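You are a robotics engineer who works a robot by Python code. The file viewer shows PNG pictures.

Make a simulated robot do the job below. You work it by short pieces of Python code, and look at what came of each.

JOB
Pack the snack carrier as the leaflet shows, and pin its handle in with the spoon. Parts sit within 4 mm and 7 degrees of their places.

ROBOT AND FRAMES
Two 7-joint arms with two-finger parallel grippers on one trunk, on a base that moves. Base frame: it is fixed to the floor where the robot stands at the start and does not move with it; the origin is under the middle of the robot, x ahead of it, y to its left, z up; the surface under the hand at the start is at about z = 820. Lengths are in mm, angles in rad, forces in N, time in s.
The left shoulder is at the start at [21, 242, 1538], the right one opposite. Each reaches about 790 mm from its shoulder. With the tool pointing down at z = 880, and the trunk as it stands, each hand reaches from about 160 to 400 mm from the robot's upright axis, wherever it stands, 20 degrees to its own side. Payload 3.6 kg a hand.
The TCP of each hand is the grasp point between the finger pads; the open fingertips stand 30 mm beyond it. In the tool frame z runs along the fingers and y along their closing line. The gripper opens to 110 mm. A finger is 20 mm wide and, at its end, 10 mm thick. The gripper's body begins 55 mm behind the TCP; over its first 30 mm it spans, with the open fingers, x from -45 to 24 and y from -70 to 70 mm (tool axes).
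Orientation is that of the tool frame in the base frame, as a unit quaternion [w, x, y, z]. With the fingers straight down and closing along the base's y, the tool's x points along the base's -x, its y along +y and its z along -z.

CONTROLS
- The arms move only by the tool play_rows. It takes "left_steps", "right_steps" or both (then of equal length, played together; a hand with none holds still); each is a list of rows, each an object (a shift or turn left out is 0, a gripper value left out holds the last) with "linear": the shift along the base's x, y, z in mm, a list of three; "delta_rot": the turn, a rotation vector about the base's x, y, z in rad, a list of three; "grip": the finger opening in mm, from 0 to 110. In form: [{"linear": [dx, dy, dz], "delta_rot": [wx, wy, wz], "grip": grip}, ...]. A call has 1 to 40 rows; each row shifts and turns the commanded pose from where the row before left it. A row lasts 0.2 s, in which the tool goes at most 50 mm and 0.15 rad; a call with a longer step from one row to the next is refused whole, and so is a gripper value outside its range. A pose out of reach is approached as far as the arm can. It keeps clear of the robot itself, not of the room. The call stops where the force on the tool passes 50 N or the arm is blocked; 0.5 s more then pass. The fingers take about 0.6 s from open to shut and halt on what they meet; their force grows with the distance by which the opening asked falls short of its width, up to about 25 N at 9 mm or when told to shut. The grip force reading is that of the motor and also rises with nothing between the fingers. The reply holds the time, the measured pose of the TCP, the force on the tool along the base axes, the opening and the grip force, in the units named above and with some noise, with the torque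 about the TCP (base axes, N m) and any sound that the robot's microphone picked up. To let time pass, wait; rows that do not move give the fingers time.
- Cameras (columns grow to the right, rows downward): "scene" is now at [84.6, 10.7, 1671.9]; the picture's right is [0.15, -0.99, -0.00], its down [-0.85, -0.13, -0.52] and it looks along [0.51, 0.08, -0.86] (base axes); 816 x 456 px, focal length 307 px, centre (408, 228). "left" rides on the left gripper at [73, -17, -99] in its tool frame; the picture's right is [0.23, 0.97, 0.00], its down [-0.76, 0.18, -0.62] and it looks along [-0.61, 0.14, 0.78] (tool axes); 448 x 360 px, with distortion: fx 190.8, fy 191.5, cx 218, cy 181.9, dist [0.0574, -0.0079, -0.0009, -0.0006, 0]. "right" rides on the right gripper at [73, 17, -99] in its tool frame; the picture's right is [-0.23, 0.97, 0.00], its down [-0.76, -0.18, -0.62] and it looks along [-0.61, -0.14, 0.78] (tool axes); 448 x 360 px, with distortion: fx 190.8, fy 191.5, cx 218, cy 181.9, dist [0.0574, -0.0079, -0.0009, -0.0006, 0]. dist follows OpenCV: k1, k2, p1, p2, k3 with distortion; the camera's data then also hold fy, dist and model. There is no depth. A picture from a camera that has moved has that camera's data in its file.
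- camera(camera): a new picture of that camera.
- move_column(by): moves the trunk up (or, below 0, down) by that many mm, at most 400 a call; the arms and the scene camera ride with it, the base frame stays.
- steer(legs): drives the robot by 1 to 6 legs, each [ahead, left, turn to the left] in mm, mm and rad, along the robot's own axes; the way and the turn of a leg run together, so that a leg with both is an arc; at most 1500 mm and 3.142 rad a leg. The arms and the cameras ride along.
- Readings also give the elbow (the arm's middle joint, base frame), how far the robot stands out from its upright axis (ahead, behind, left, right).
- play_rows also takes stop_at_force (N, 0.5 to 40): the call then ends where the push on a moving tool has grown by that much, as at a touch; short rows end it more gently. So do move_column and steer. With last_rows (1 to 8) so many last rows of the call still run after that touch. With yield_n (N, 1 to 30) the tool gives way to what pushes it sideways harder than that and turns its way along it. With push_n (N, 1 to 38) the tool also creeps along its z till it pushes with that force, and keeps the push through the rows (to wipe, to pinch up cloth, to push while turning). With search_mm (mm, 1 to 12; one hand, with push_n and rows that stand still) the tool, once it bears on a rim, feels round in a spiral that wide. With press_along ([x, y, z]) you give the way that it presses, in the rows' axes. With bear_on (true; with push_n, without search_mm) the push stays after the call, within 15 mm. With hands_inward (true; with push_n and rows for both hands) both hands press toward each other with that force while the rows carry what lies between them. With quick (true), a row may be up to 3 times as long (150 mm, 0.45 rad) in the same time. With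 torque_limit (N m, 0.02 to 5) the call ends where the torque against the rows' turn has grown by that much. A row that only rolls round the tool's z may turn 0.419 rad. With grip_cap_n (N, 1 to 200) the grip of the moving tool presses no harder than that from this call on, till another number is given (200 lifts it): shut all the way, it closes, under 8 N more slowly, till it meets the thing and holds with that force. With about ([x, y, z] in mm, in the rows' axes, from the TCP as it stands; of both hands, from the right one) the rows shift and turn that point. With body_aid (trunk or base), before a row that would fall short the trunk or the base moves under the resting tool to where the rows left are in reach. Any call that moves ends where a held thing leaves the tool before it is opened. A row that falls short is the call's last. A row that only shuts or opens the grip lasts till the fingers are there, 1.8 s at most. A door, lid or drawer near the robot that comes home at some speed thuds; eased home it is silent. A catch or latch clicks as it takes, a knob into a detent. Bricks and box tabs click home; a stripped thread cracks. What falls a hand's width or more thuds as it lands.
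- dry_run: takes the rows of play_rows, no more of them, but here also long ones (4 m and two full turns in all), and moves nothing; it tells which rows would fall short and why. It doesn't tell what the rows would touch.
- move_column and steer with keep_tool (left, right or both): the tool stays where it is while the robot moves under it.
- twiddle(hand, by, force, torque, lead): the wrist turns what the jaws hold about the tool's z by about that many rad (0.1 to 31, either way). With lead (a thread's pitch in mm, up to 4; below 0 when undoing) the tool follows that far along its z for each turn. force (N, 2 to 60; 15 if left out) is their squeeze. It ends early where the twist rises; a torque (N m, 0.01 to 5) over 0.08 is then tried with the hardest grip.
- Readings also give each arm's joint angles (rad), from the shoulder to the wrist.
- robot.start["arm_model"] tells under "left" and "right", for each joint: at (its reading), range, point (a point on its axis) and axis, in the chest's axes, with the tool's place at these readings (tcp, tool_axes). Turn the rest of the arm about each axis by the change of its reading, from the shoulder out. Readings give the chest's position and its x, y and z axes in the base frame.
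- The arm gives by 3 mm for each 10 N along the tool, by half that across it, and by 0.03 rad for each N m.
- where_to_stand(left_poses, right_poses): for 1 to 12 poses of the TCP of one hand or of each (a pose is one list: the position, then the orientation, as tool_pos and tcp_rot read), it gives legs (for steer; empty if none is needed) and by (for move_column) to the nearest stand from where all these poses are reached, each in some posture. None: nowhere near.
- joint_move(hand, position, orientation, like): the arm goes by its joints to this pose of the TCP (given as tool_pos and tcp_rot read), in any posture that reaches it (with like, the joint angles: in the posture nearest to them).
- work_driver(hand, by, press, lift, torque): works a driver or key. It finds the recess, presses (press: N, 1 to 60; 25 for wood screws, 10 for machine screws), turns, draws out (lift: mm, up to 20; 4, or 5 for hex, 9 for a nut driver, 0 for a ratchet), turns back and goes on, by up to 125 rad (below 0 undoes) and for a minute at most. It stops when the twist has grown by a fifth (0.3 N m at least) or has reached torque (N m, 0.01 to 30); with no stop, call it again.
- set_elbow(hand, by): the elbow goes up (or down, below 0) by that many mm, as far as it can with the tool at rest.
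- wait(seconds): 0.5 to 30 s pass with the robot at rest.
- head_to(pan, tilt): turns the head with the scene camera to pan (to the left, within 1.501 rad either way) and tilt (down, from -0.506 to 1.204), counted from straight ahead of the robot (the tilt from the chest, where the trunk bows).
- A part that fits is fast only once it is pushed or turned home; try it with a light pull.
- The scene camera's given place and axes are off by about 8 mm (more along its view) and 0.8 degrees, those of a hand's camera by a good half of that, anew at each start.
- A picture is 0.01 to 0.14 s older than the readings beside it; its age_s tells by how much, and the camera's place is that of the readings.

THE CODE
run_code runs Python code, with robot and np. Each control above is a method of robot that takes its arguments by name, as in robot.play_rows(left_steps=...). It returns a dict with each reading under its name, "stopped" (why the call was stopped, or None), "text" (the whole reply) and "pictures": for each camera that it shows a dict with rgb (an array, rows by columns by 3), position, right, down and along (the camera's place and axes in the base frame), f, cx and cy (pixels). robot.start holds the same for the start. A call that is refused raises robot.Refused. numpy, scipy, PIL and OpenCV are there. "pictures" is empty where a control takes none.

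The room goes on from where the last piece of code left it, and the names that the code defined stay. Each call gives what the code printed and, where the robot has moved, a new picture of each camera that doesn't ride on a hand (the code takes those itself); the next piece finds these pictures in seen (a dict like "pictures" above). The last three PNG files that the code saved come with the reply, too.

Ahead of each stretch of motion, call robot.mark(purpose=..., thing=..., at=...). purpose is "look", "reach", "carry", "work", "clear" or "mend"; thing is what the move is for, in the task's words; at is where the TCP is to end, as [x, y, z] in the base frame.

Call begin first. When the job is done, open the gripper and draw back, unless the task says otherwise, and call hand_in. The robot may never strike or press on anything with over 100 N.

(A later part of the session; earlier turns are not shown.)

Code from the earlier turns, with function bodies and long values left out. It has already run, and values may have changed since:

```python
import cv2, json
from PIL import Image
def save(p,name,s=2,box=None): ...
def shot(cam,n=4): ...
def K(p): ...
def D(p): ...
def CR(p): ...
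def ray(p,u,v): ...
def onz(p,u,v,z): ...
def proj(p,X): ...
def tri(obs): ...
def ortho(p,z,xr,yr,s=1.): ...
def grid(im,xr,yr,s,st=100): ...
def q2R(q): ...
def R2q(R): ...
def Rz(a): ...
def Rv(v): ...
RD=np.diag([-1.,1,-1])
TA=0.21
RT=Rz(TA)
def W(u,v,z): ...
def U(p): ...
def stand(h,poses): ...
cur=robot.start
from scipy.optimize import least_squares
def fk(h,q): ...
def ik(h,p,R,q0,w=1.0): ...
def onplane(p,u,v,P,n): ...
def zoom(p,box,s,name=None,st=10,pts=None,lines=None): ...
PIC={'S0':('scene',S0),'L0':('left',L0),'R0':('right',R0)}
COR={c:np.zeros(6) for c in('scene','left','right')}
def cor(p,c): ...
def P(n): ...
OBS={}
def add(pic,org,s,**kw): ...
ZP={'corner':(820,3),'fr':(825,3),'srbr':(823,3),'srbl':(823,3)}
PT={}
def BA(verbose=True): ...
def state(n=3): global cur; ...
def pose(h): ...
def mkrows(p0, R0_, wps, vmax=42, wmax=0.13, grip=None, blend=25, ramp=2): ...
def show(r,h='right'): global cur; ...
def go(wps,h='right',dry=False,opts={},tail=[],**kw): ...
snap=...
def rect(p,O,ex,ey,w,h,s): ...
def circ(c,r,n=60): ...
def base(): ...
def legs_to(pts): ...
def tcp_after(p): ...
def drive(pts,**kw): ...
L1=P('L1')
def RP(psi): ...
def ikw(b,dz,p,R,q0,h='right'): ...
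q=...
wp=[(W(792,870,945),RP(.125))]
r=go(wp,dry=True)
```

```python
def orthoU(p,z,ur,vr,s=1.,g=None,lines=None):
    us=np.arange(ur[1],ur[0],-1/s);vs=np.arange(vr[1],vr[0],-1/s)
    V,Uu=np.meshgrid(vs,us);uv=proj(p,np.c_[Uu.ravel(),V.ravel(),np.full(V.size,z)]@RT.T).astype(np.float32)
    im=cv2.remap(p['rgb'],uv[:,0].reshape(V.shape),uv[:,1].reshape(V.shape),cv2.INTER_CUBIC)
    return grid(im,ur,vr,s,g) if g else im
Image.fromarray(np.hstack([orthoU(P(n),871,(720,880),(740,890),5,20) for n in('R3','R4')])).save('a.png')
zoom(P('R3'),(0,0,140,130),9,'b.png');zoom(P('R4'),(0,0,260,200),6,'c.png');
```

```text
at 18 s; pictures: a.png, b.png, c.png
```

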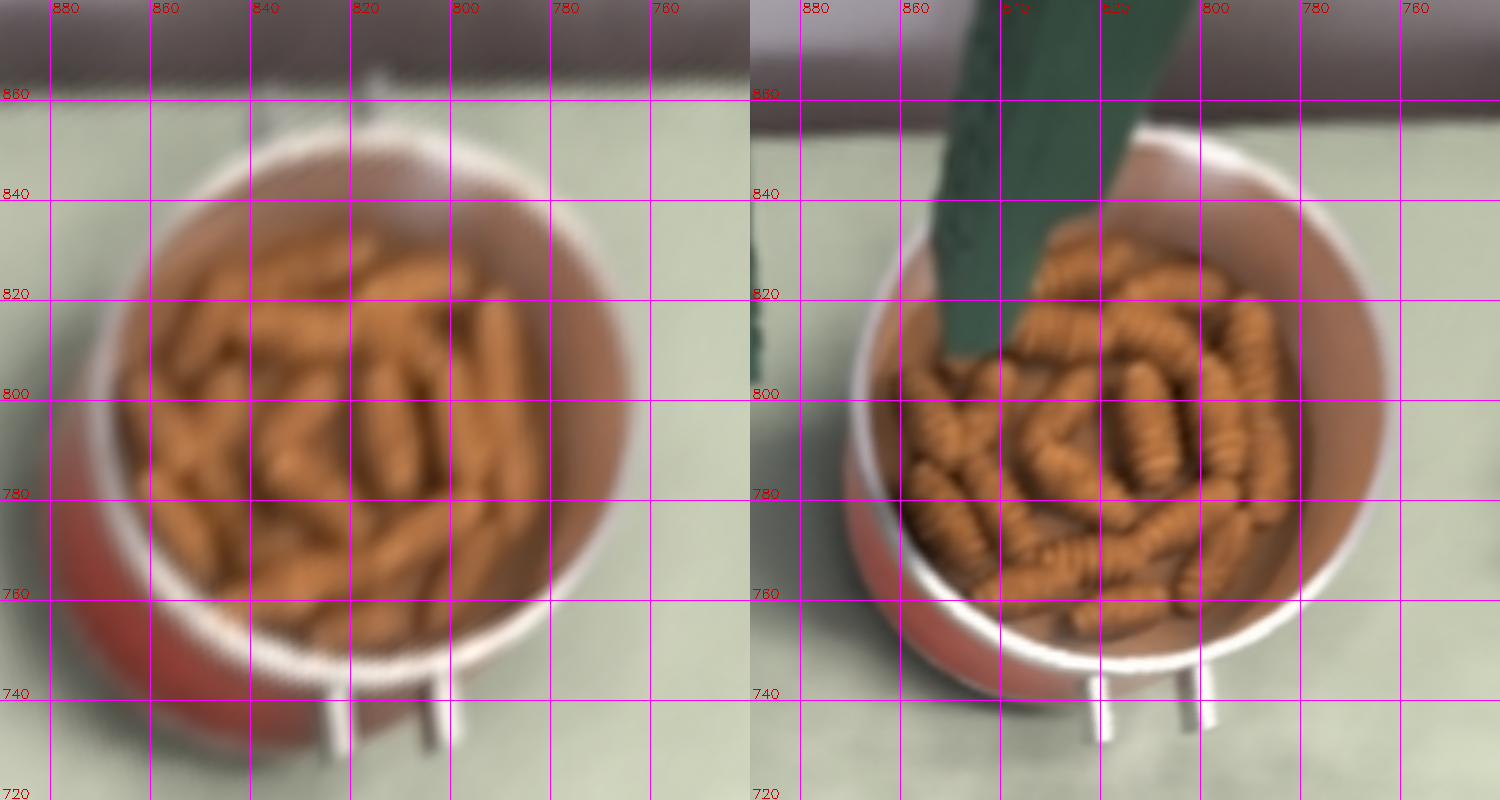

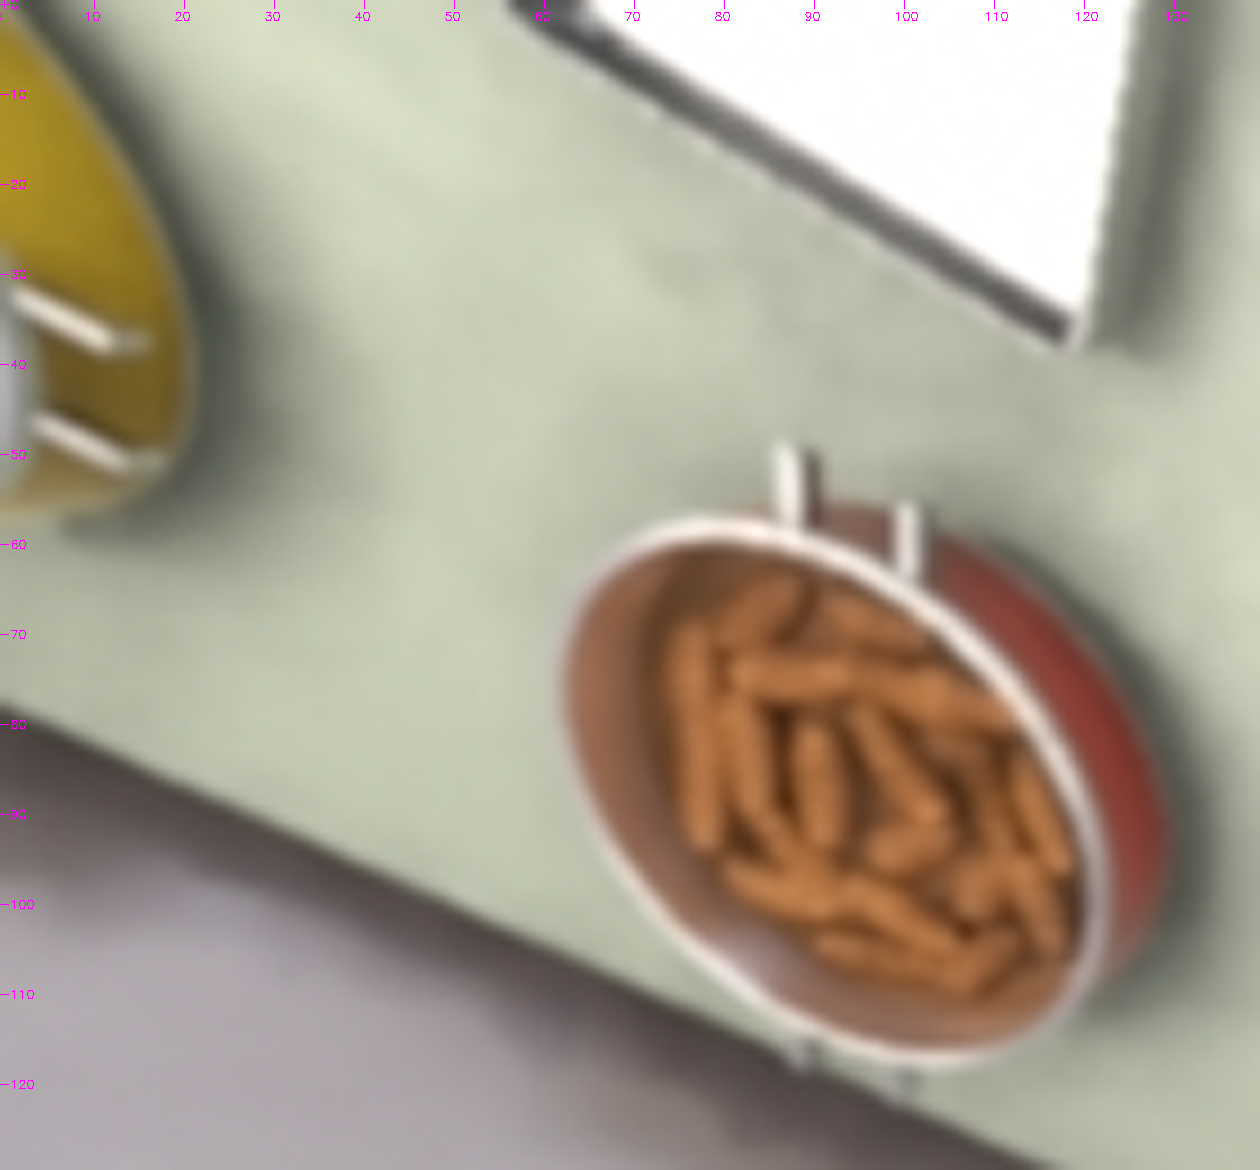

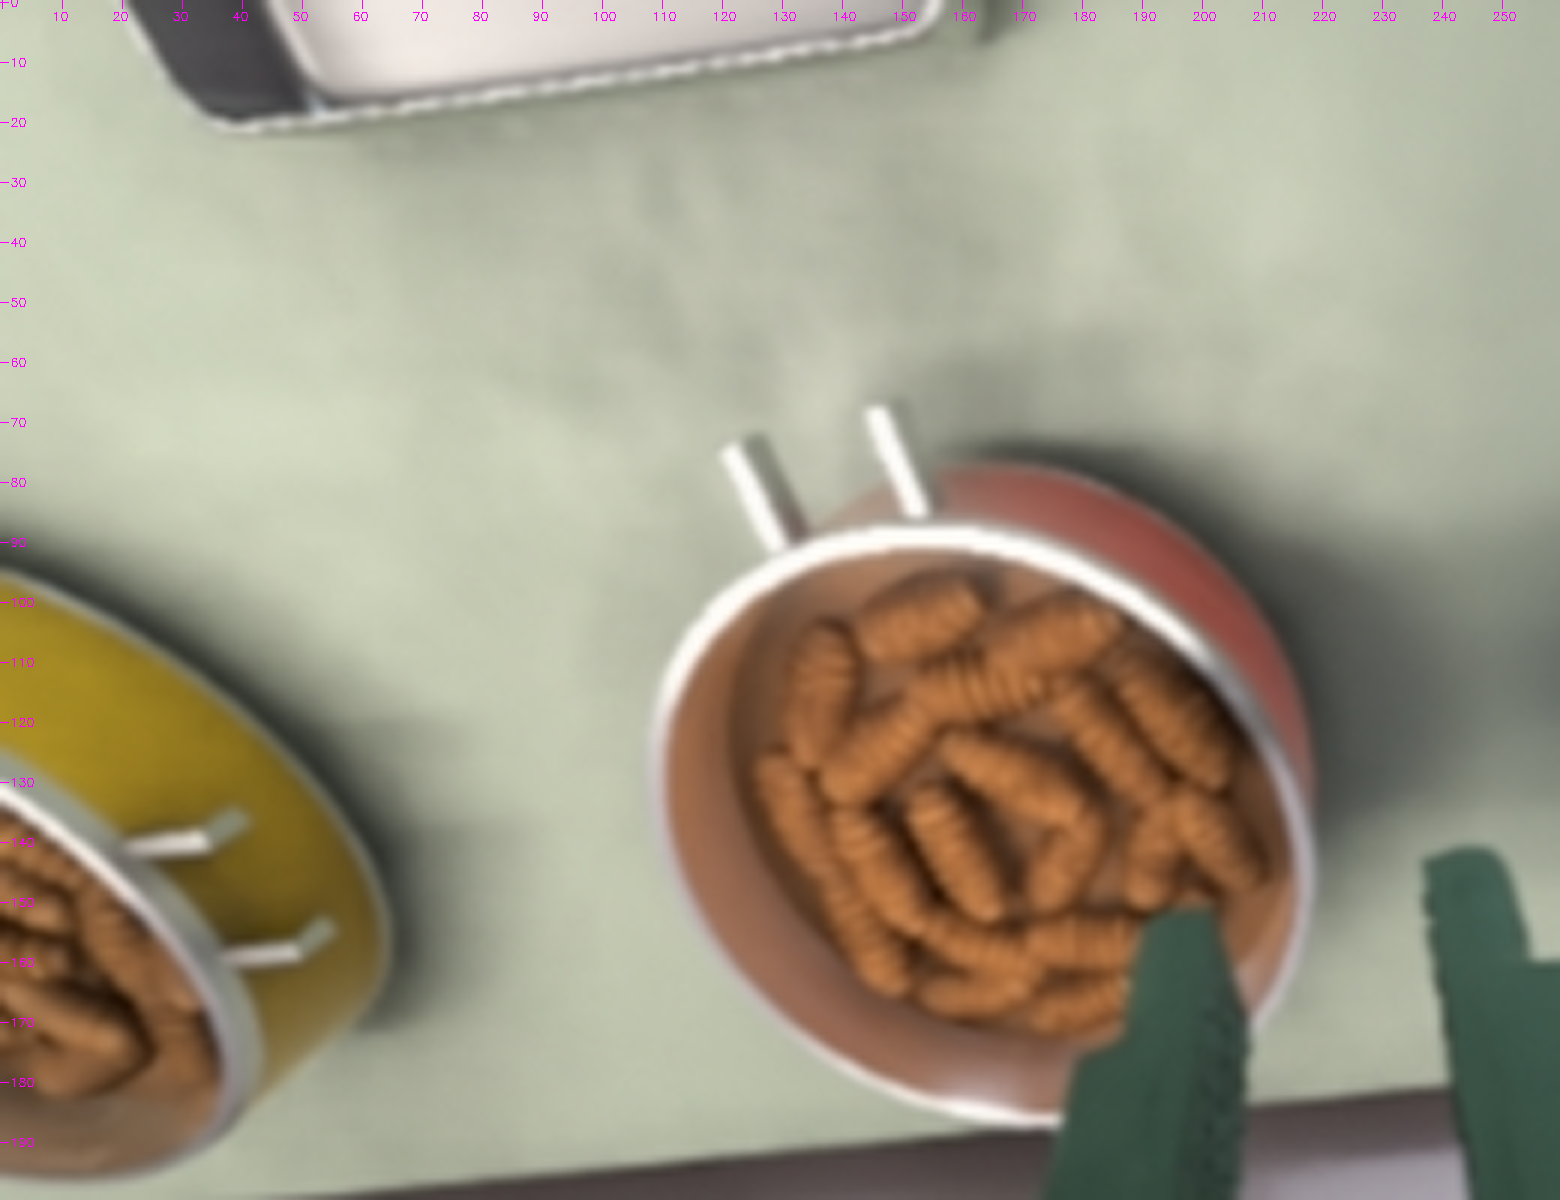

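```python
CAMp=np.array([73,17,-99.])
_p=PIC['R0'][1];CAMR=RD.T@CR(_p);print(CAMR, RD.T@(_p['position']-np.array(robot.start['right_tool_pos'])))
_p=PIC['R4'][1];p,R=pose('right');print(R.T@CR(_p),R.T@(_p['position']-p))
al=-CAMp/np.linalg.norm(CAMp);ri=np.array([-17,73,0.]);ri/=np.linalg.norm(ri);print(al,ri,np.cross(al,ri))
def box(x,y,z):
    c=np.array([[a,b,d] for a in x for b in y for d in z],float)
    return [c[[i,j]] for i in range(8) for j in range(i) if bin(i^j).count('1')==1]
def tf(ls,p,R): return [np.array(l)@R.T+p for l in ls]
zoom(P('R4'),(160,120,290,230),10,'a.png',lines=tf(box([-10,10],[13,23],[10,30])+box([-10,10],[-13,-23],[10,30]),p,R))
zoom(P('R2'),(110,110,350,220),7,'b.png',lines=tf(box([-10,10],[55,65],[10,30])+box([-10,10],[-55,-65],[10,30]),W(467.3,276,1200),RP(.043)));
```

```text
[[-0.228 -0.762 -0.606]
 [ 0.974 -0.178 -0.141]
 [-0.    -0.622  0.783]] [ 73.3  17.4 -98.3]
[[-0.228 -0.763 -0.605]
 [ 0.974 -0.178 -0.143]
 [ 0.001 -0.622  0.783]] [ 73.059  16.236 -99.867]
[-0.588 -0.137  0.797] [-0.227  0.974  0.   ] [-0.776 -0.181 -0.604]
at 18 s; pictures: a.png, b.png
```

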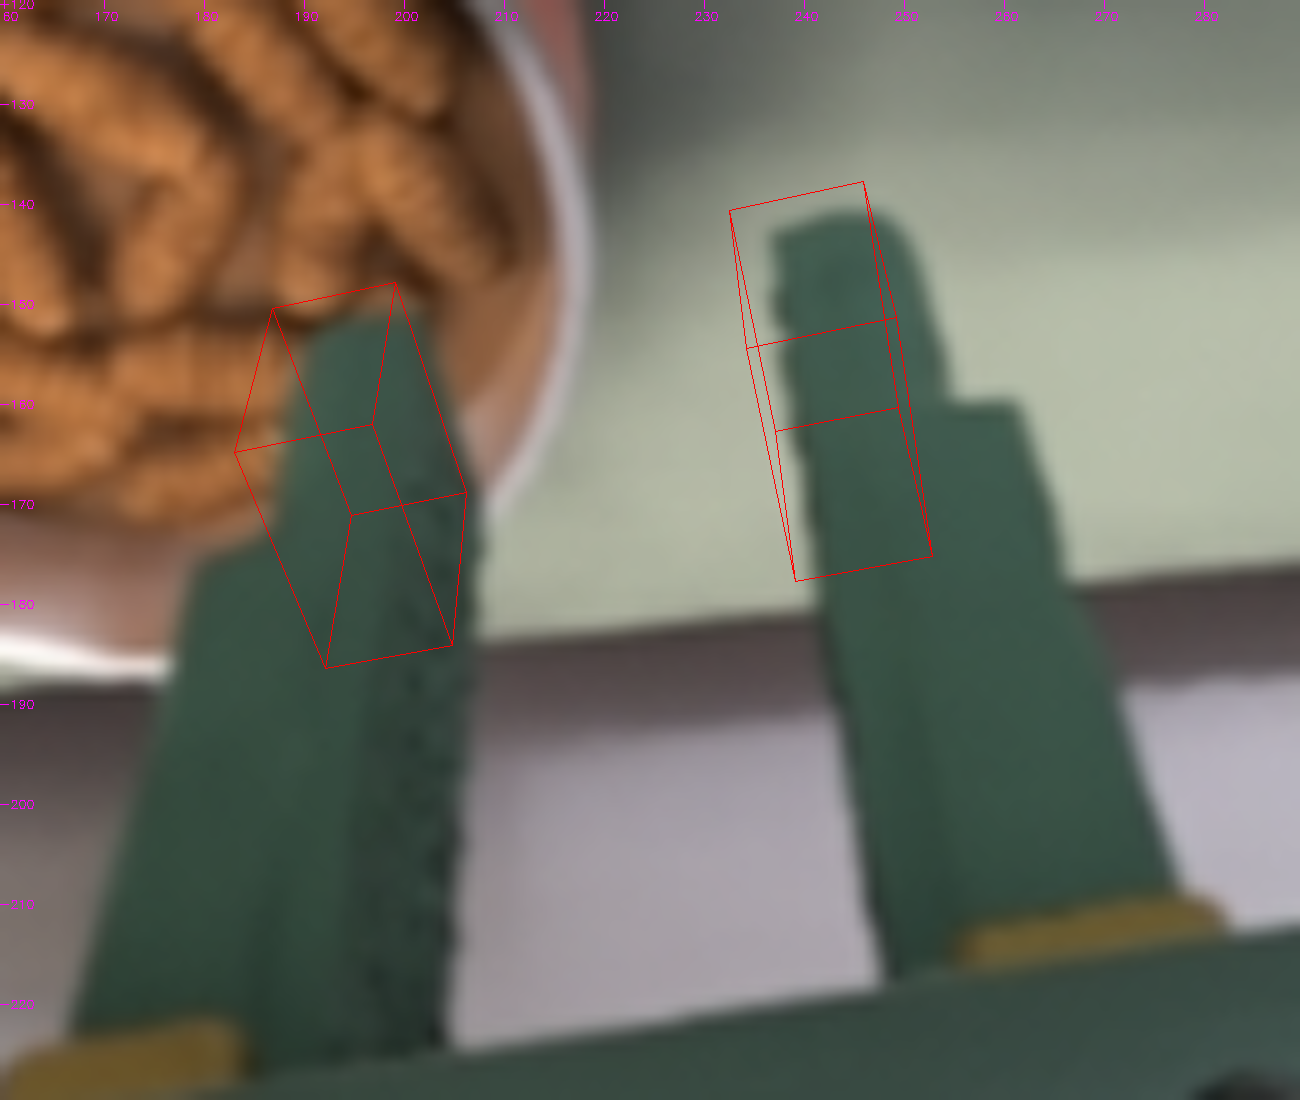

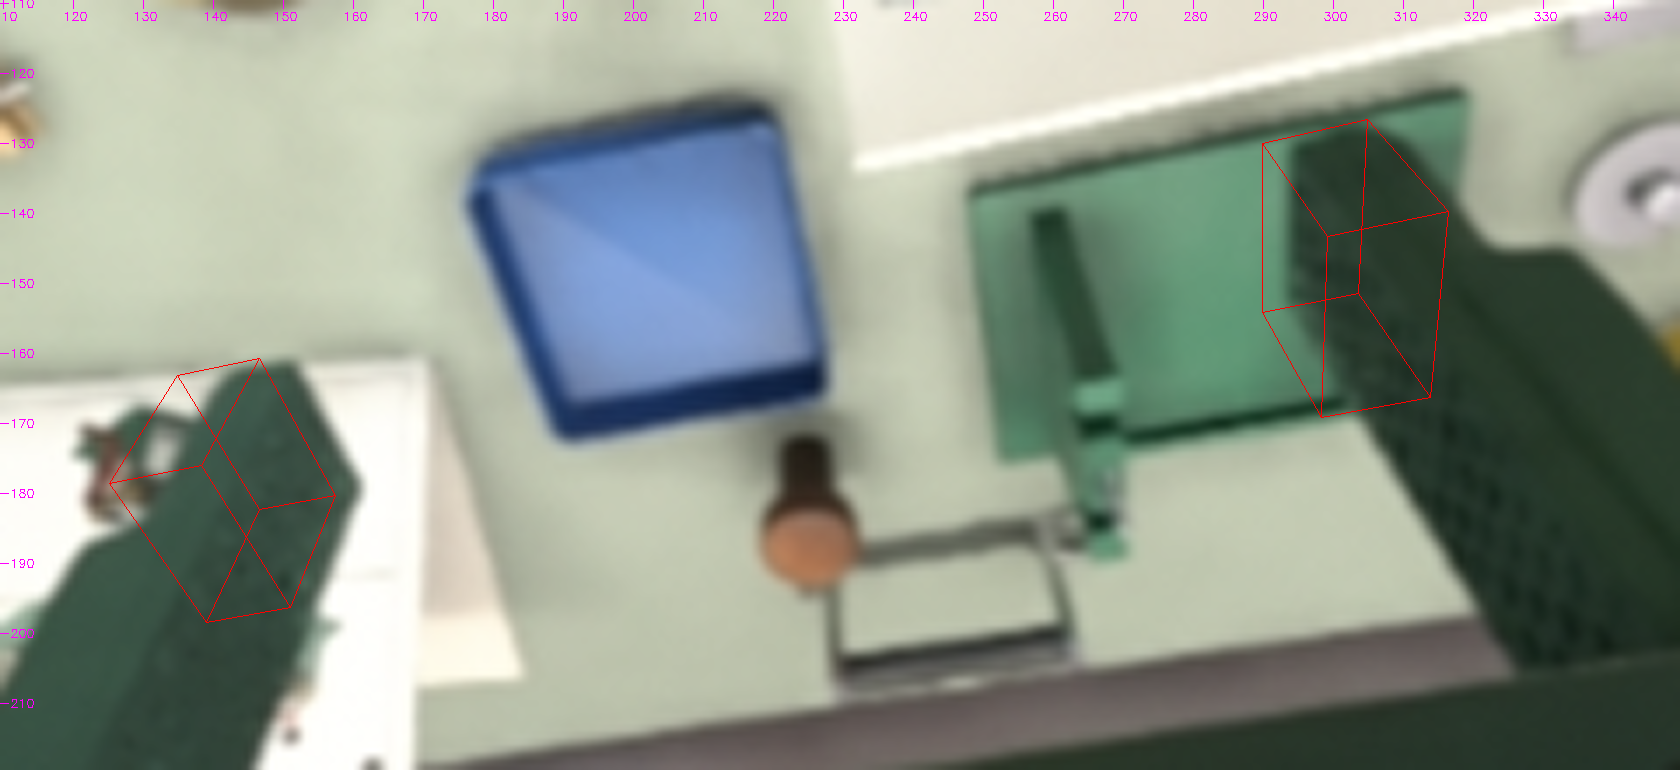

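```python
_T=dict(PIC['R0'][1]);_T['position']=CAMp.copy();_T['right'],_T['down'],_T['along']=np.array([[-.2272,.9738,0],[-.7622,-.1778,-.6224],[-.6061,-.1414,.7827]])
def TC(n=None,c=None):
    q=cor(_T,COR['right'] if c is None else c)
    if n: q['rgb']=PIC[n][1]['rgb']
    return q
def tool_of(n):
    p=PIC[n][1];R=CR(cor(p,np.zeros(6)))@CR(cor(_T,np.zeros(6))).T;return p['position']-R@CAMp,R
def px(org,s,X,Y): return (org[0]+(X+.5)/s-.5,org[1]+(Y+.5)/s-.5)
FING=[((1,13.05),px((160,120),10,770,233)),((1,-13.05),px((160,120),10,420,308)),((-1,-13.05),px((160,120),10,484,490)),((1,55),px((110,110),7,1291,146)),((-1,55),px((110,110),7,1290,298)),((1,-55),px((110,110),7,297,360)),((-1,-55),px((110,110),7,363,488))]
def BA(verbose=True,only=None):
    names=[k for k in OBS if len(OBS[k])>1]
    X0=np.array([tri([(P(n),*uv) for n,uv in OBS[k].items()])[0] for k in names])
    cams=list(COR);sig={'scene':np.r_[5,5,8,.01,.01,.01],'left':np.r_[3,3,4,.006,.006,.006],'right':np.r_[3,3,4,.006,.006,.006]}
    byp={}
    for i,k in enumerate(names):
        for n,uv in OBS[k].items(): byp.setdefault(n,[]).append((i,uv))
    def f(x):
        C={c:x[6*i:6*i+6]*sig[c] for i,c in enumerate(cams)};X=x[20:].reshape(-1,3);r=[x[:20]]
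        for n,l in byp.items():
            r.append(((proj(cor(PIC[n][1],C[PIC[n][0]]),X[[i for i,_ in l]])-np.array([uv for _,uv in l]))/.5).ravel())
        r.append([(X[names.index(k),2]-z)/s for k,(z,s) in ZP.items() if k in names])
        r.append(((proj(TC(c=C['right']),[[a*(9.3+.7*x[18]),y,29.6+.5*x[19]] for (a,y),_ in FING])-np.array([uv for _,uv in FING]))/.35).ravel())
        return np.concatenate(r)
    s=least_squares(f,np.r_[np.concatenate([COR[c]/sig[c] for c in cams]),0,0,X0.ravel()],loss='soft_l1',f_scale=1.5,max_nfev=40)
    for i,c in enumerate(cams): COR[c]=s.x[6*i:6*i+6]*sig[c]
    for k,X in zip(names,s.x[20:].reshape(-1,3)):
        PT[k]=X
        if verbose and (only is None or any(n in OBS[k] for n in only)): print(k,U(X).round(1),{n:round(float(np.linalg.norm(proj(P(n),X)[0]-uv)),1) for n,uv in OBS[k].items()})
    print(COR,s.x[18:20],(s.fun[-14:]*.35).round(1))
for k in('rNl','rNr','yLf','yLn'): OBS[k+'_old']=OBS.pop(k)
add('R3',(0,0),9,rNr=(785,444),rNl=(907,503),yLn=(113,346),yLf=(129,465),sn1=(815,720),sn2=(825,850),yLnb=(148,340),yLfb=(166,460))
add('R4',(0,0),6,rNr=(730,446),rNl=(876,407),yLn=(208,840),yLf=(299,950),sn1=(920,788),sn2=(992,922),yLnb=(245,815),yLfb=(333,925))
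add('R3',(0,0),2,BL=(505,377))
BA(only=['R3','R4'])
Image.fromarray(np.hstack([orthoU(P(n),870,(720,880),(740,890),5,20) for n in('R3','R4')])).save('a.png')
```

```text
BL [ 881.1 1278.8  820.2] {'S2': 0.9, 'S1': 0.6, 'R3': 0.4}
rNr [734.  791.5 863. ] {'R3': 0.0, 'R4': 0.0}
rNl [731.1 814.4 865.6] {'R3': 0.2, 'R4': 0.1}
yLn [781.3 684.5 868.1] {'R3': 0.1, 'R4': 0.0}
yLf [802.3 685.4 868.5] {'R3': 0.1, 'R4': 0.0}
sn1 [785.4 800.9 861.7] {'R3': 0.4, 'R4': 0.2}
sn2 [854.1 775.1 783.3] {'R3': 0.1, 'R4': 0.1}
yLnb [781.2 683.7 858.7] {'R3': 0.1, 'R4': 0.0}
yLfb [802.1 685.6 859.9] {'R3': 0.0, 'R4': 0.0}
{'scene': array([-2.836,  0.308, -0.194, -0.008,  0.006, -0.014]), 'left': array([-1.886, -0.556,  3.139,  0.   , -0.01 , -0.005]), 'right': array([-1.986, -1.672, -3.601, -0.   , -0.005,  0.002])} [-0.409  0.019] [-0.8  0.3  0.8 -0.   0.5  0.6  0.1 -0.1 -0.1  0.  -0.3 -0.1 -0.3 -0.9]
at 18 s; pictures: a.png
```

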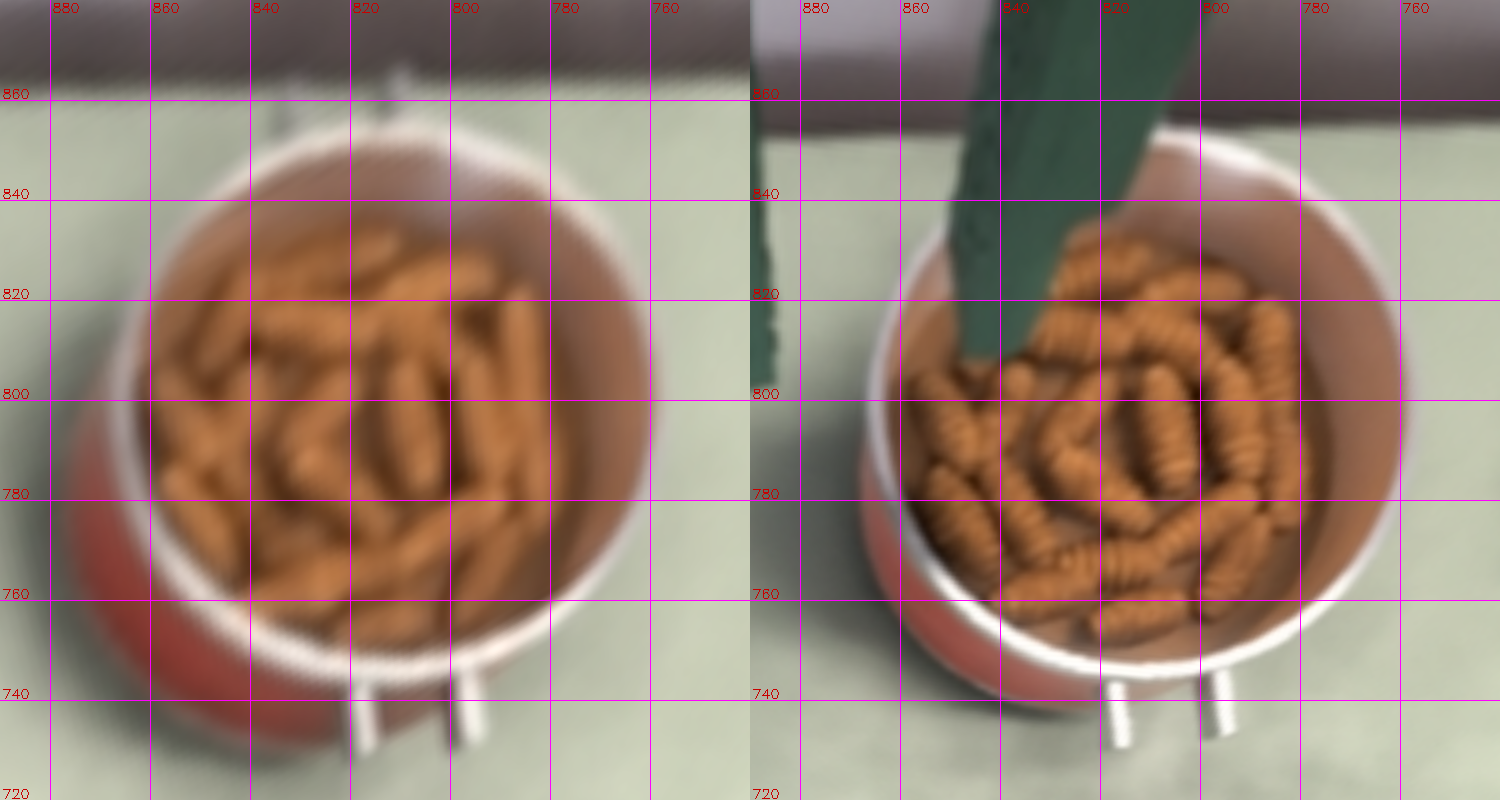

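```python
for k in('sn1','sn2'): OBS.pop(k);PT.pop(k)
def pose_avg(n=4):
    PIC['_']=('right',shot('right',n));return tool_of('_')
def mv(wps,dry=False,opts={},tail=[],start=None,**kw):
    rows=mkrows(*(start or pose('right')),wps,**kw)+tail
    r=robot.dry_run(right_steps=rows)
    if dry or 'every row is in reach' not in r['text']:
        print(len(rows),r['text'])
        if not dry: raise RuntimeError('not in reach')
        return r
    r=robot.play_rows(right_steps=rows,**opts);show(r);return r
def grip(g,n=1,**kw):
    r=robot.play_rows(right_steps=[dict(grip=g)]+[{}]*(n-1),**kw);show(r);return r
tg=W(792.7,865,881)
robot.mark(purpose='reach',thing='red tin',at=tg.round().tolist())
r=mv([(W(792.7,865,915),RP(.13)),(tg,None)],grip=18,vmax=10,ramp=0,blend=5,opts=dict(stop_at_force=3),start=tool_of('R4'))
snap('R5','right');print(U(tool_of('R5')[0]));save(P('R5'),'a.png',3)
```

```text
stop stopped in row 7 (right hand): the force on the tool changed by as much as was asked; the commanded pose now lies on the row's line, as far along as the tool got t 21.6 | tcp(uv) [794.3 867.6 888.4] rot [ 0.004 -0.002  0.124] F [-0.1 -0.3  0. ] M [ 0.01 -0.01 -0.01] w 18.0 0.1 
 q [0.679, 0.106, 0.855, 0.949, 2.182, 1.773, 2.478] elbow [ 503.  857. 1132.]
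  > right joints allow a turn about the tool's z of: [0.524, -5.76]
  > stopped in row 7 (right hand): the force on the tool changed by as much as was asked; the commanded pose now lies on the row's line, as far along as the tool got
[792.84  867.369 887.388]
at 22 s; pictures: scene, a.png
```

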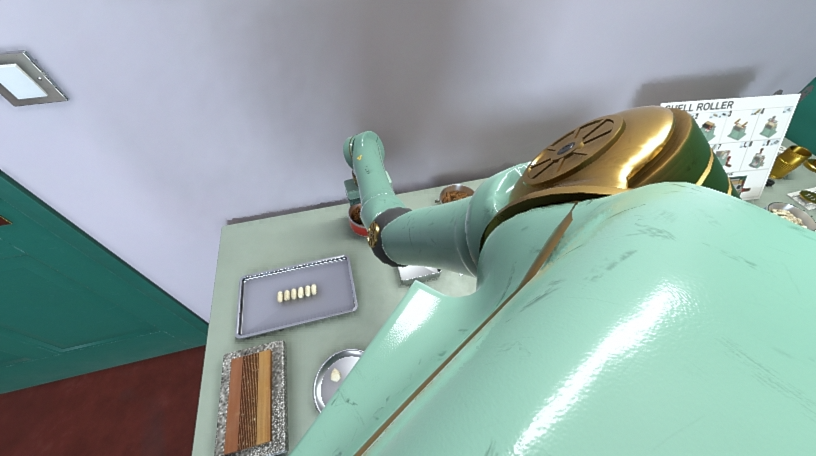

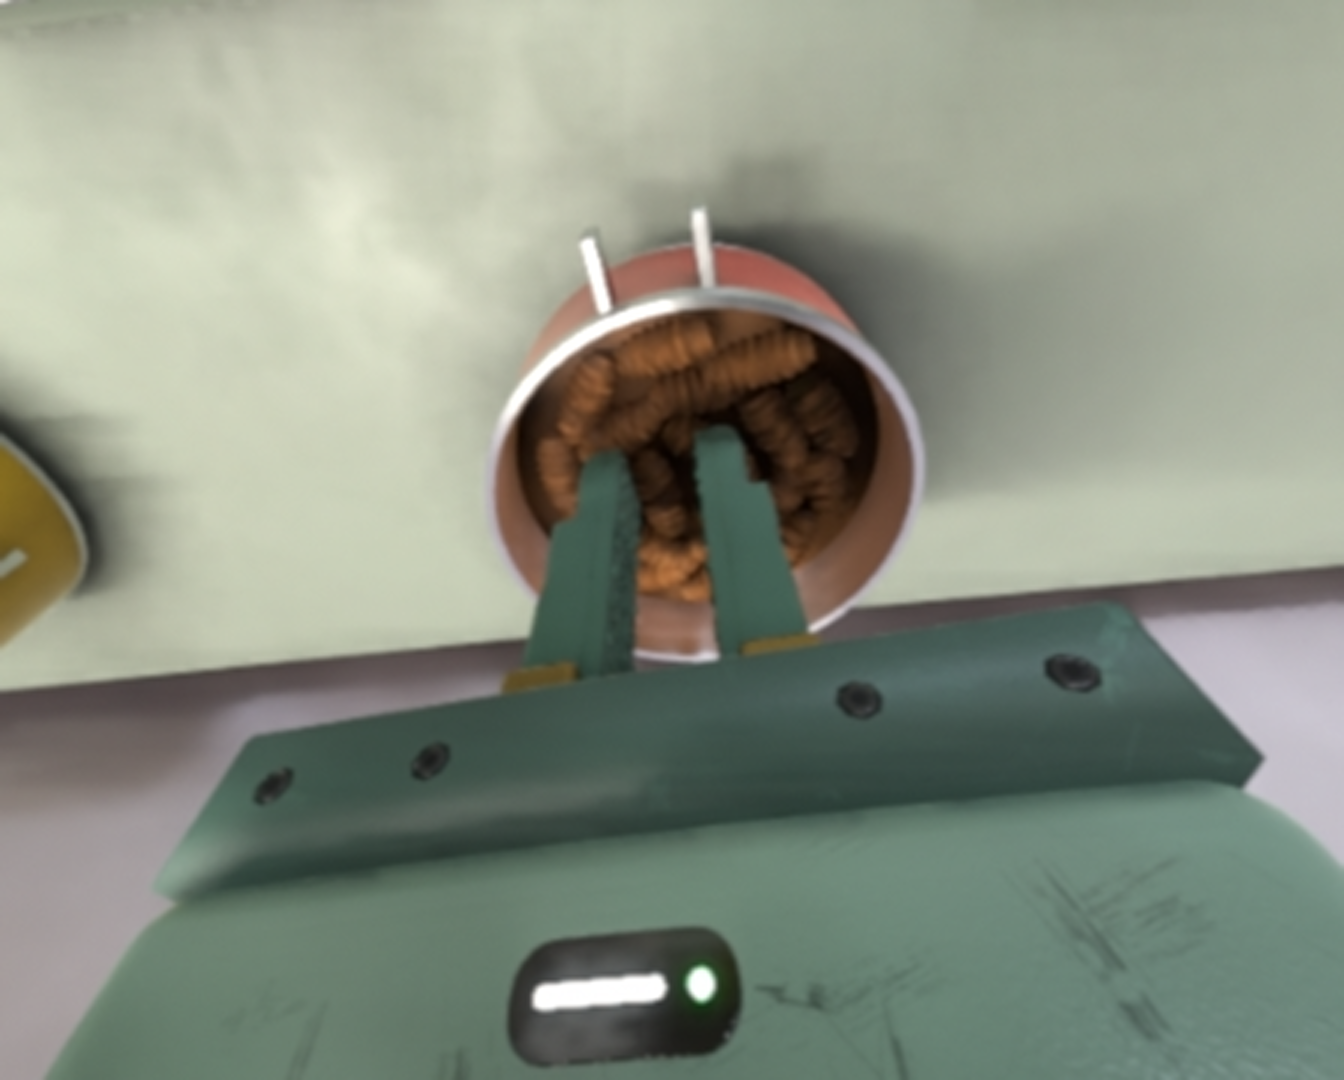

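```python
print(r['text'])
snap('S5','scene')
Image.fromarray(np.hstack([orthoU(P('R5'),870,(710,880),(790,950),5,20),orthoU(P('R5'),822,(710,880),(790,950),5,20)])).save('a.png')
Image.fromarray(np.vstack([orthoU(P(n),821,(660,920),(560,1000),2.5,50) for n in('R4','R5')])).save('b.png')
Image.fromarray(np.vstack([zoom(P(n),(220,140,500,300),4) for n in('S4','S5')])).save('c.png')
```

```text
time_s: 21.6
left_tool_pos: [-316.1, 1254.4, 900.8]
left_tcp_rot: [-0.001, 0.218, 0.976, 0.002]
left_contact_force: [-0.9, -0.1, -0.3]
left_wrist_torque: [-0.02, -0.03, 0.01]
left_width: 110.1
left_finger_force: 0.1
left_joint angles: [-0.962, 1.201, -0.035, 2.15, 0.929, -1.063, -0.396]
left_elbow: [-523.4, 1187.4, 1282.5]
right_tool_pos: [596.0, 1014.1, 888.4]
right_tcp_rot: [0.001, -0.166, 0.986, 0.002]
right_contact_force: [0.0, -0.3, 0.0]
right_wrist_torque: [0.01, -0.01, -0.01]
right_width: 18.0
right_finger_force: 0.1
right_joint angles: [0.679, 0.106, 0.855, 0.949, 2.182, 1.773, 2.478]
right_elbow: [313.1, 943.1, 1132.5]
right joints allow a turn about the tool's z of: [0.524, -5.76]
trunk travel left (down, up): [-482.0, 281.0]
robot x, y, heading: [-61.3, 915.0, 0.962]
stands out: [508.0, 297.0, 601.0, 545.0]
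chest position: [-46.2, 928.5, 1369.1]
chest axes: [[0.5719, 0.8194, -0.0376], [-0.8199, 0.5725, 0.0058], [0.0263, 0.0275, 0.9993]]
head pan, tilt: [-1.0, 0.899]
stopped in row 7 (right hand): the force on the tool changed by as much as was asked; the commanded pose now lies on the row's line, as far along as the tool got
at 22 s; pictures: a.png, b.png, c.png
```

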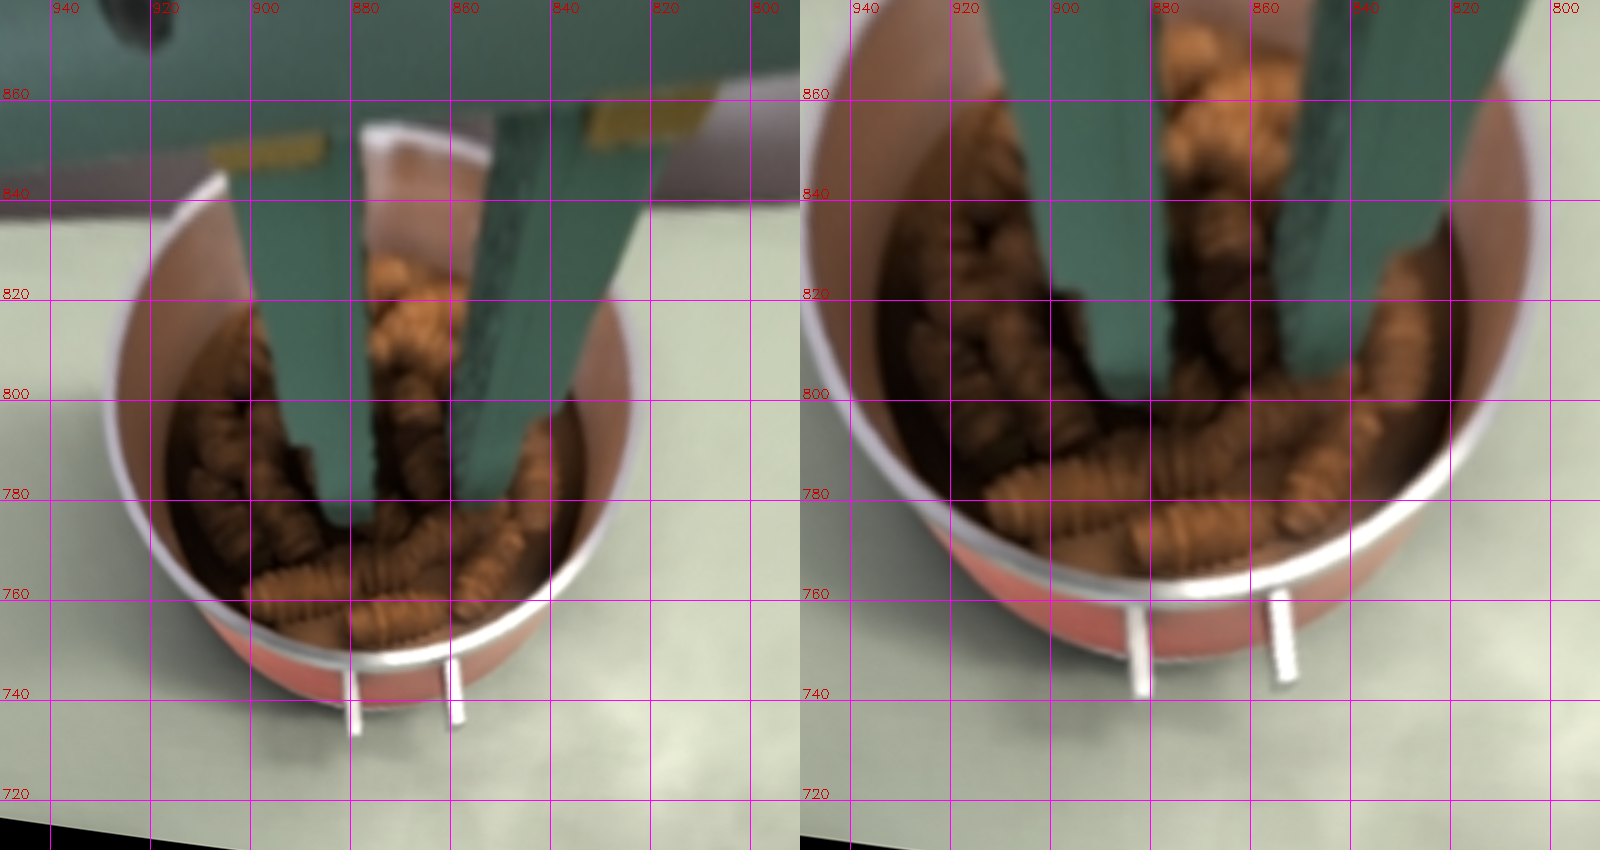

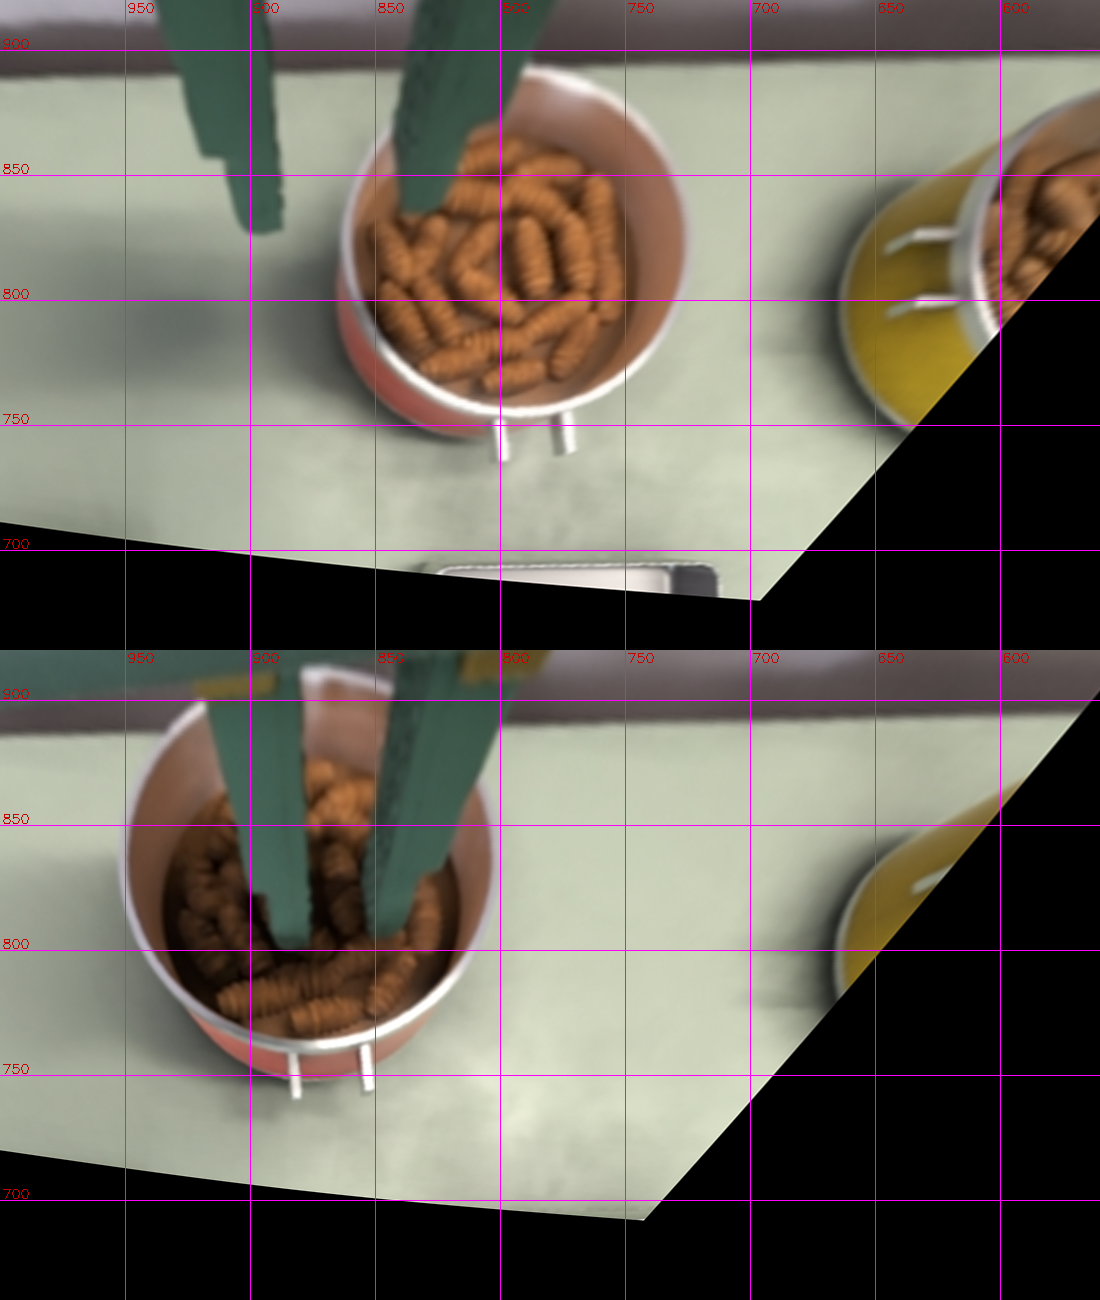

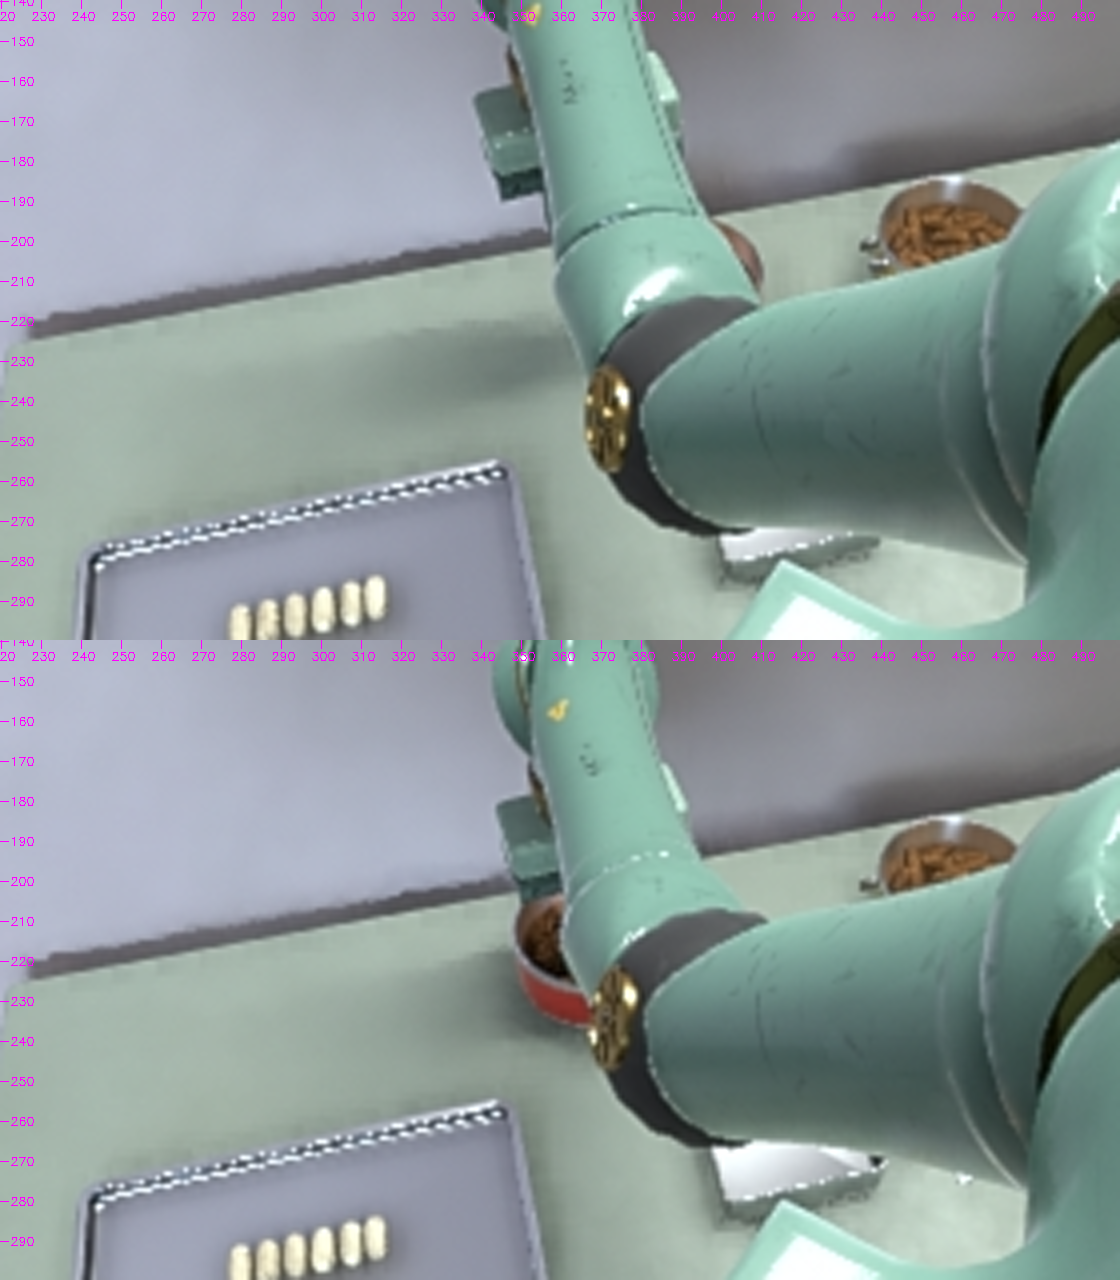

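```python
robot.mark(purpose='mend',thing='red tin, which has shifted',at=W(794,929,884).round().tolist())
r=mv([(W(793,868,914),RP(.125)),(W(794,929,912),None)],vmax=30,blend=10,ramp=1,start=tool_of('R5'))
snap('R6','right',6);print(U(tool_of('R6')[0]));save(P('R6'),'a.png',3)
Image.fromarray(orthoU(P('R6'),868,(710,880),(790,950),5,20)).save('b.png')
```

```text
stop None t 23.5 | tcp(uv) [795.1 927.1 913.3] rot [-0.004  0.002  0.13 ] F [-0.7 -0.6  0.4] M [ 0.06 -0.    0.  ] w 18.0 0.0 
 q [0.766, 0.044, 0.798, 0.922, 2.091, 1.82, 2.553] elbow [ 505.  886. 1149.]
  > right joints allow a turn about the tool's z of: [0.524, -5.934]
[794.707 927.649 914.337]
at 24 s; pictures: scene, a.png, b.png
```

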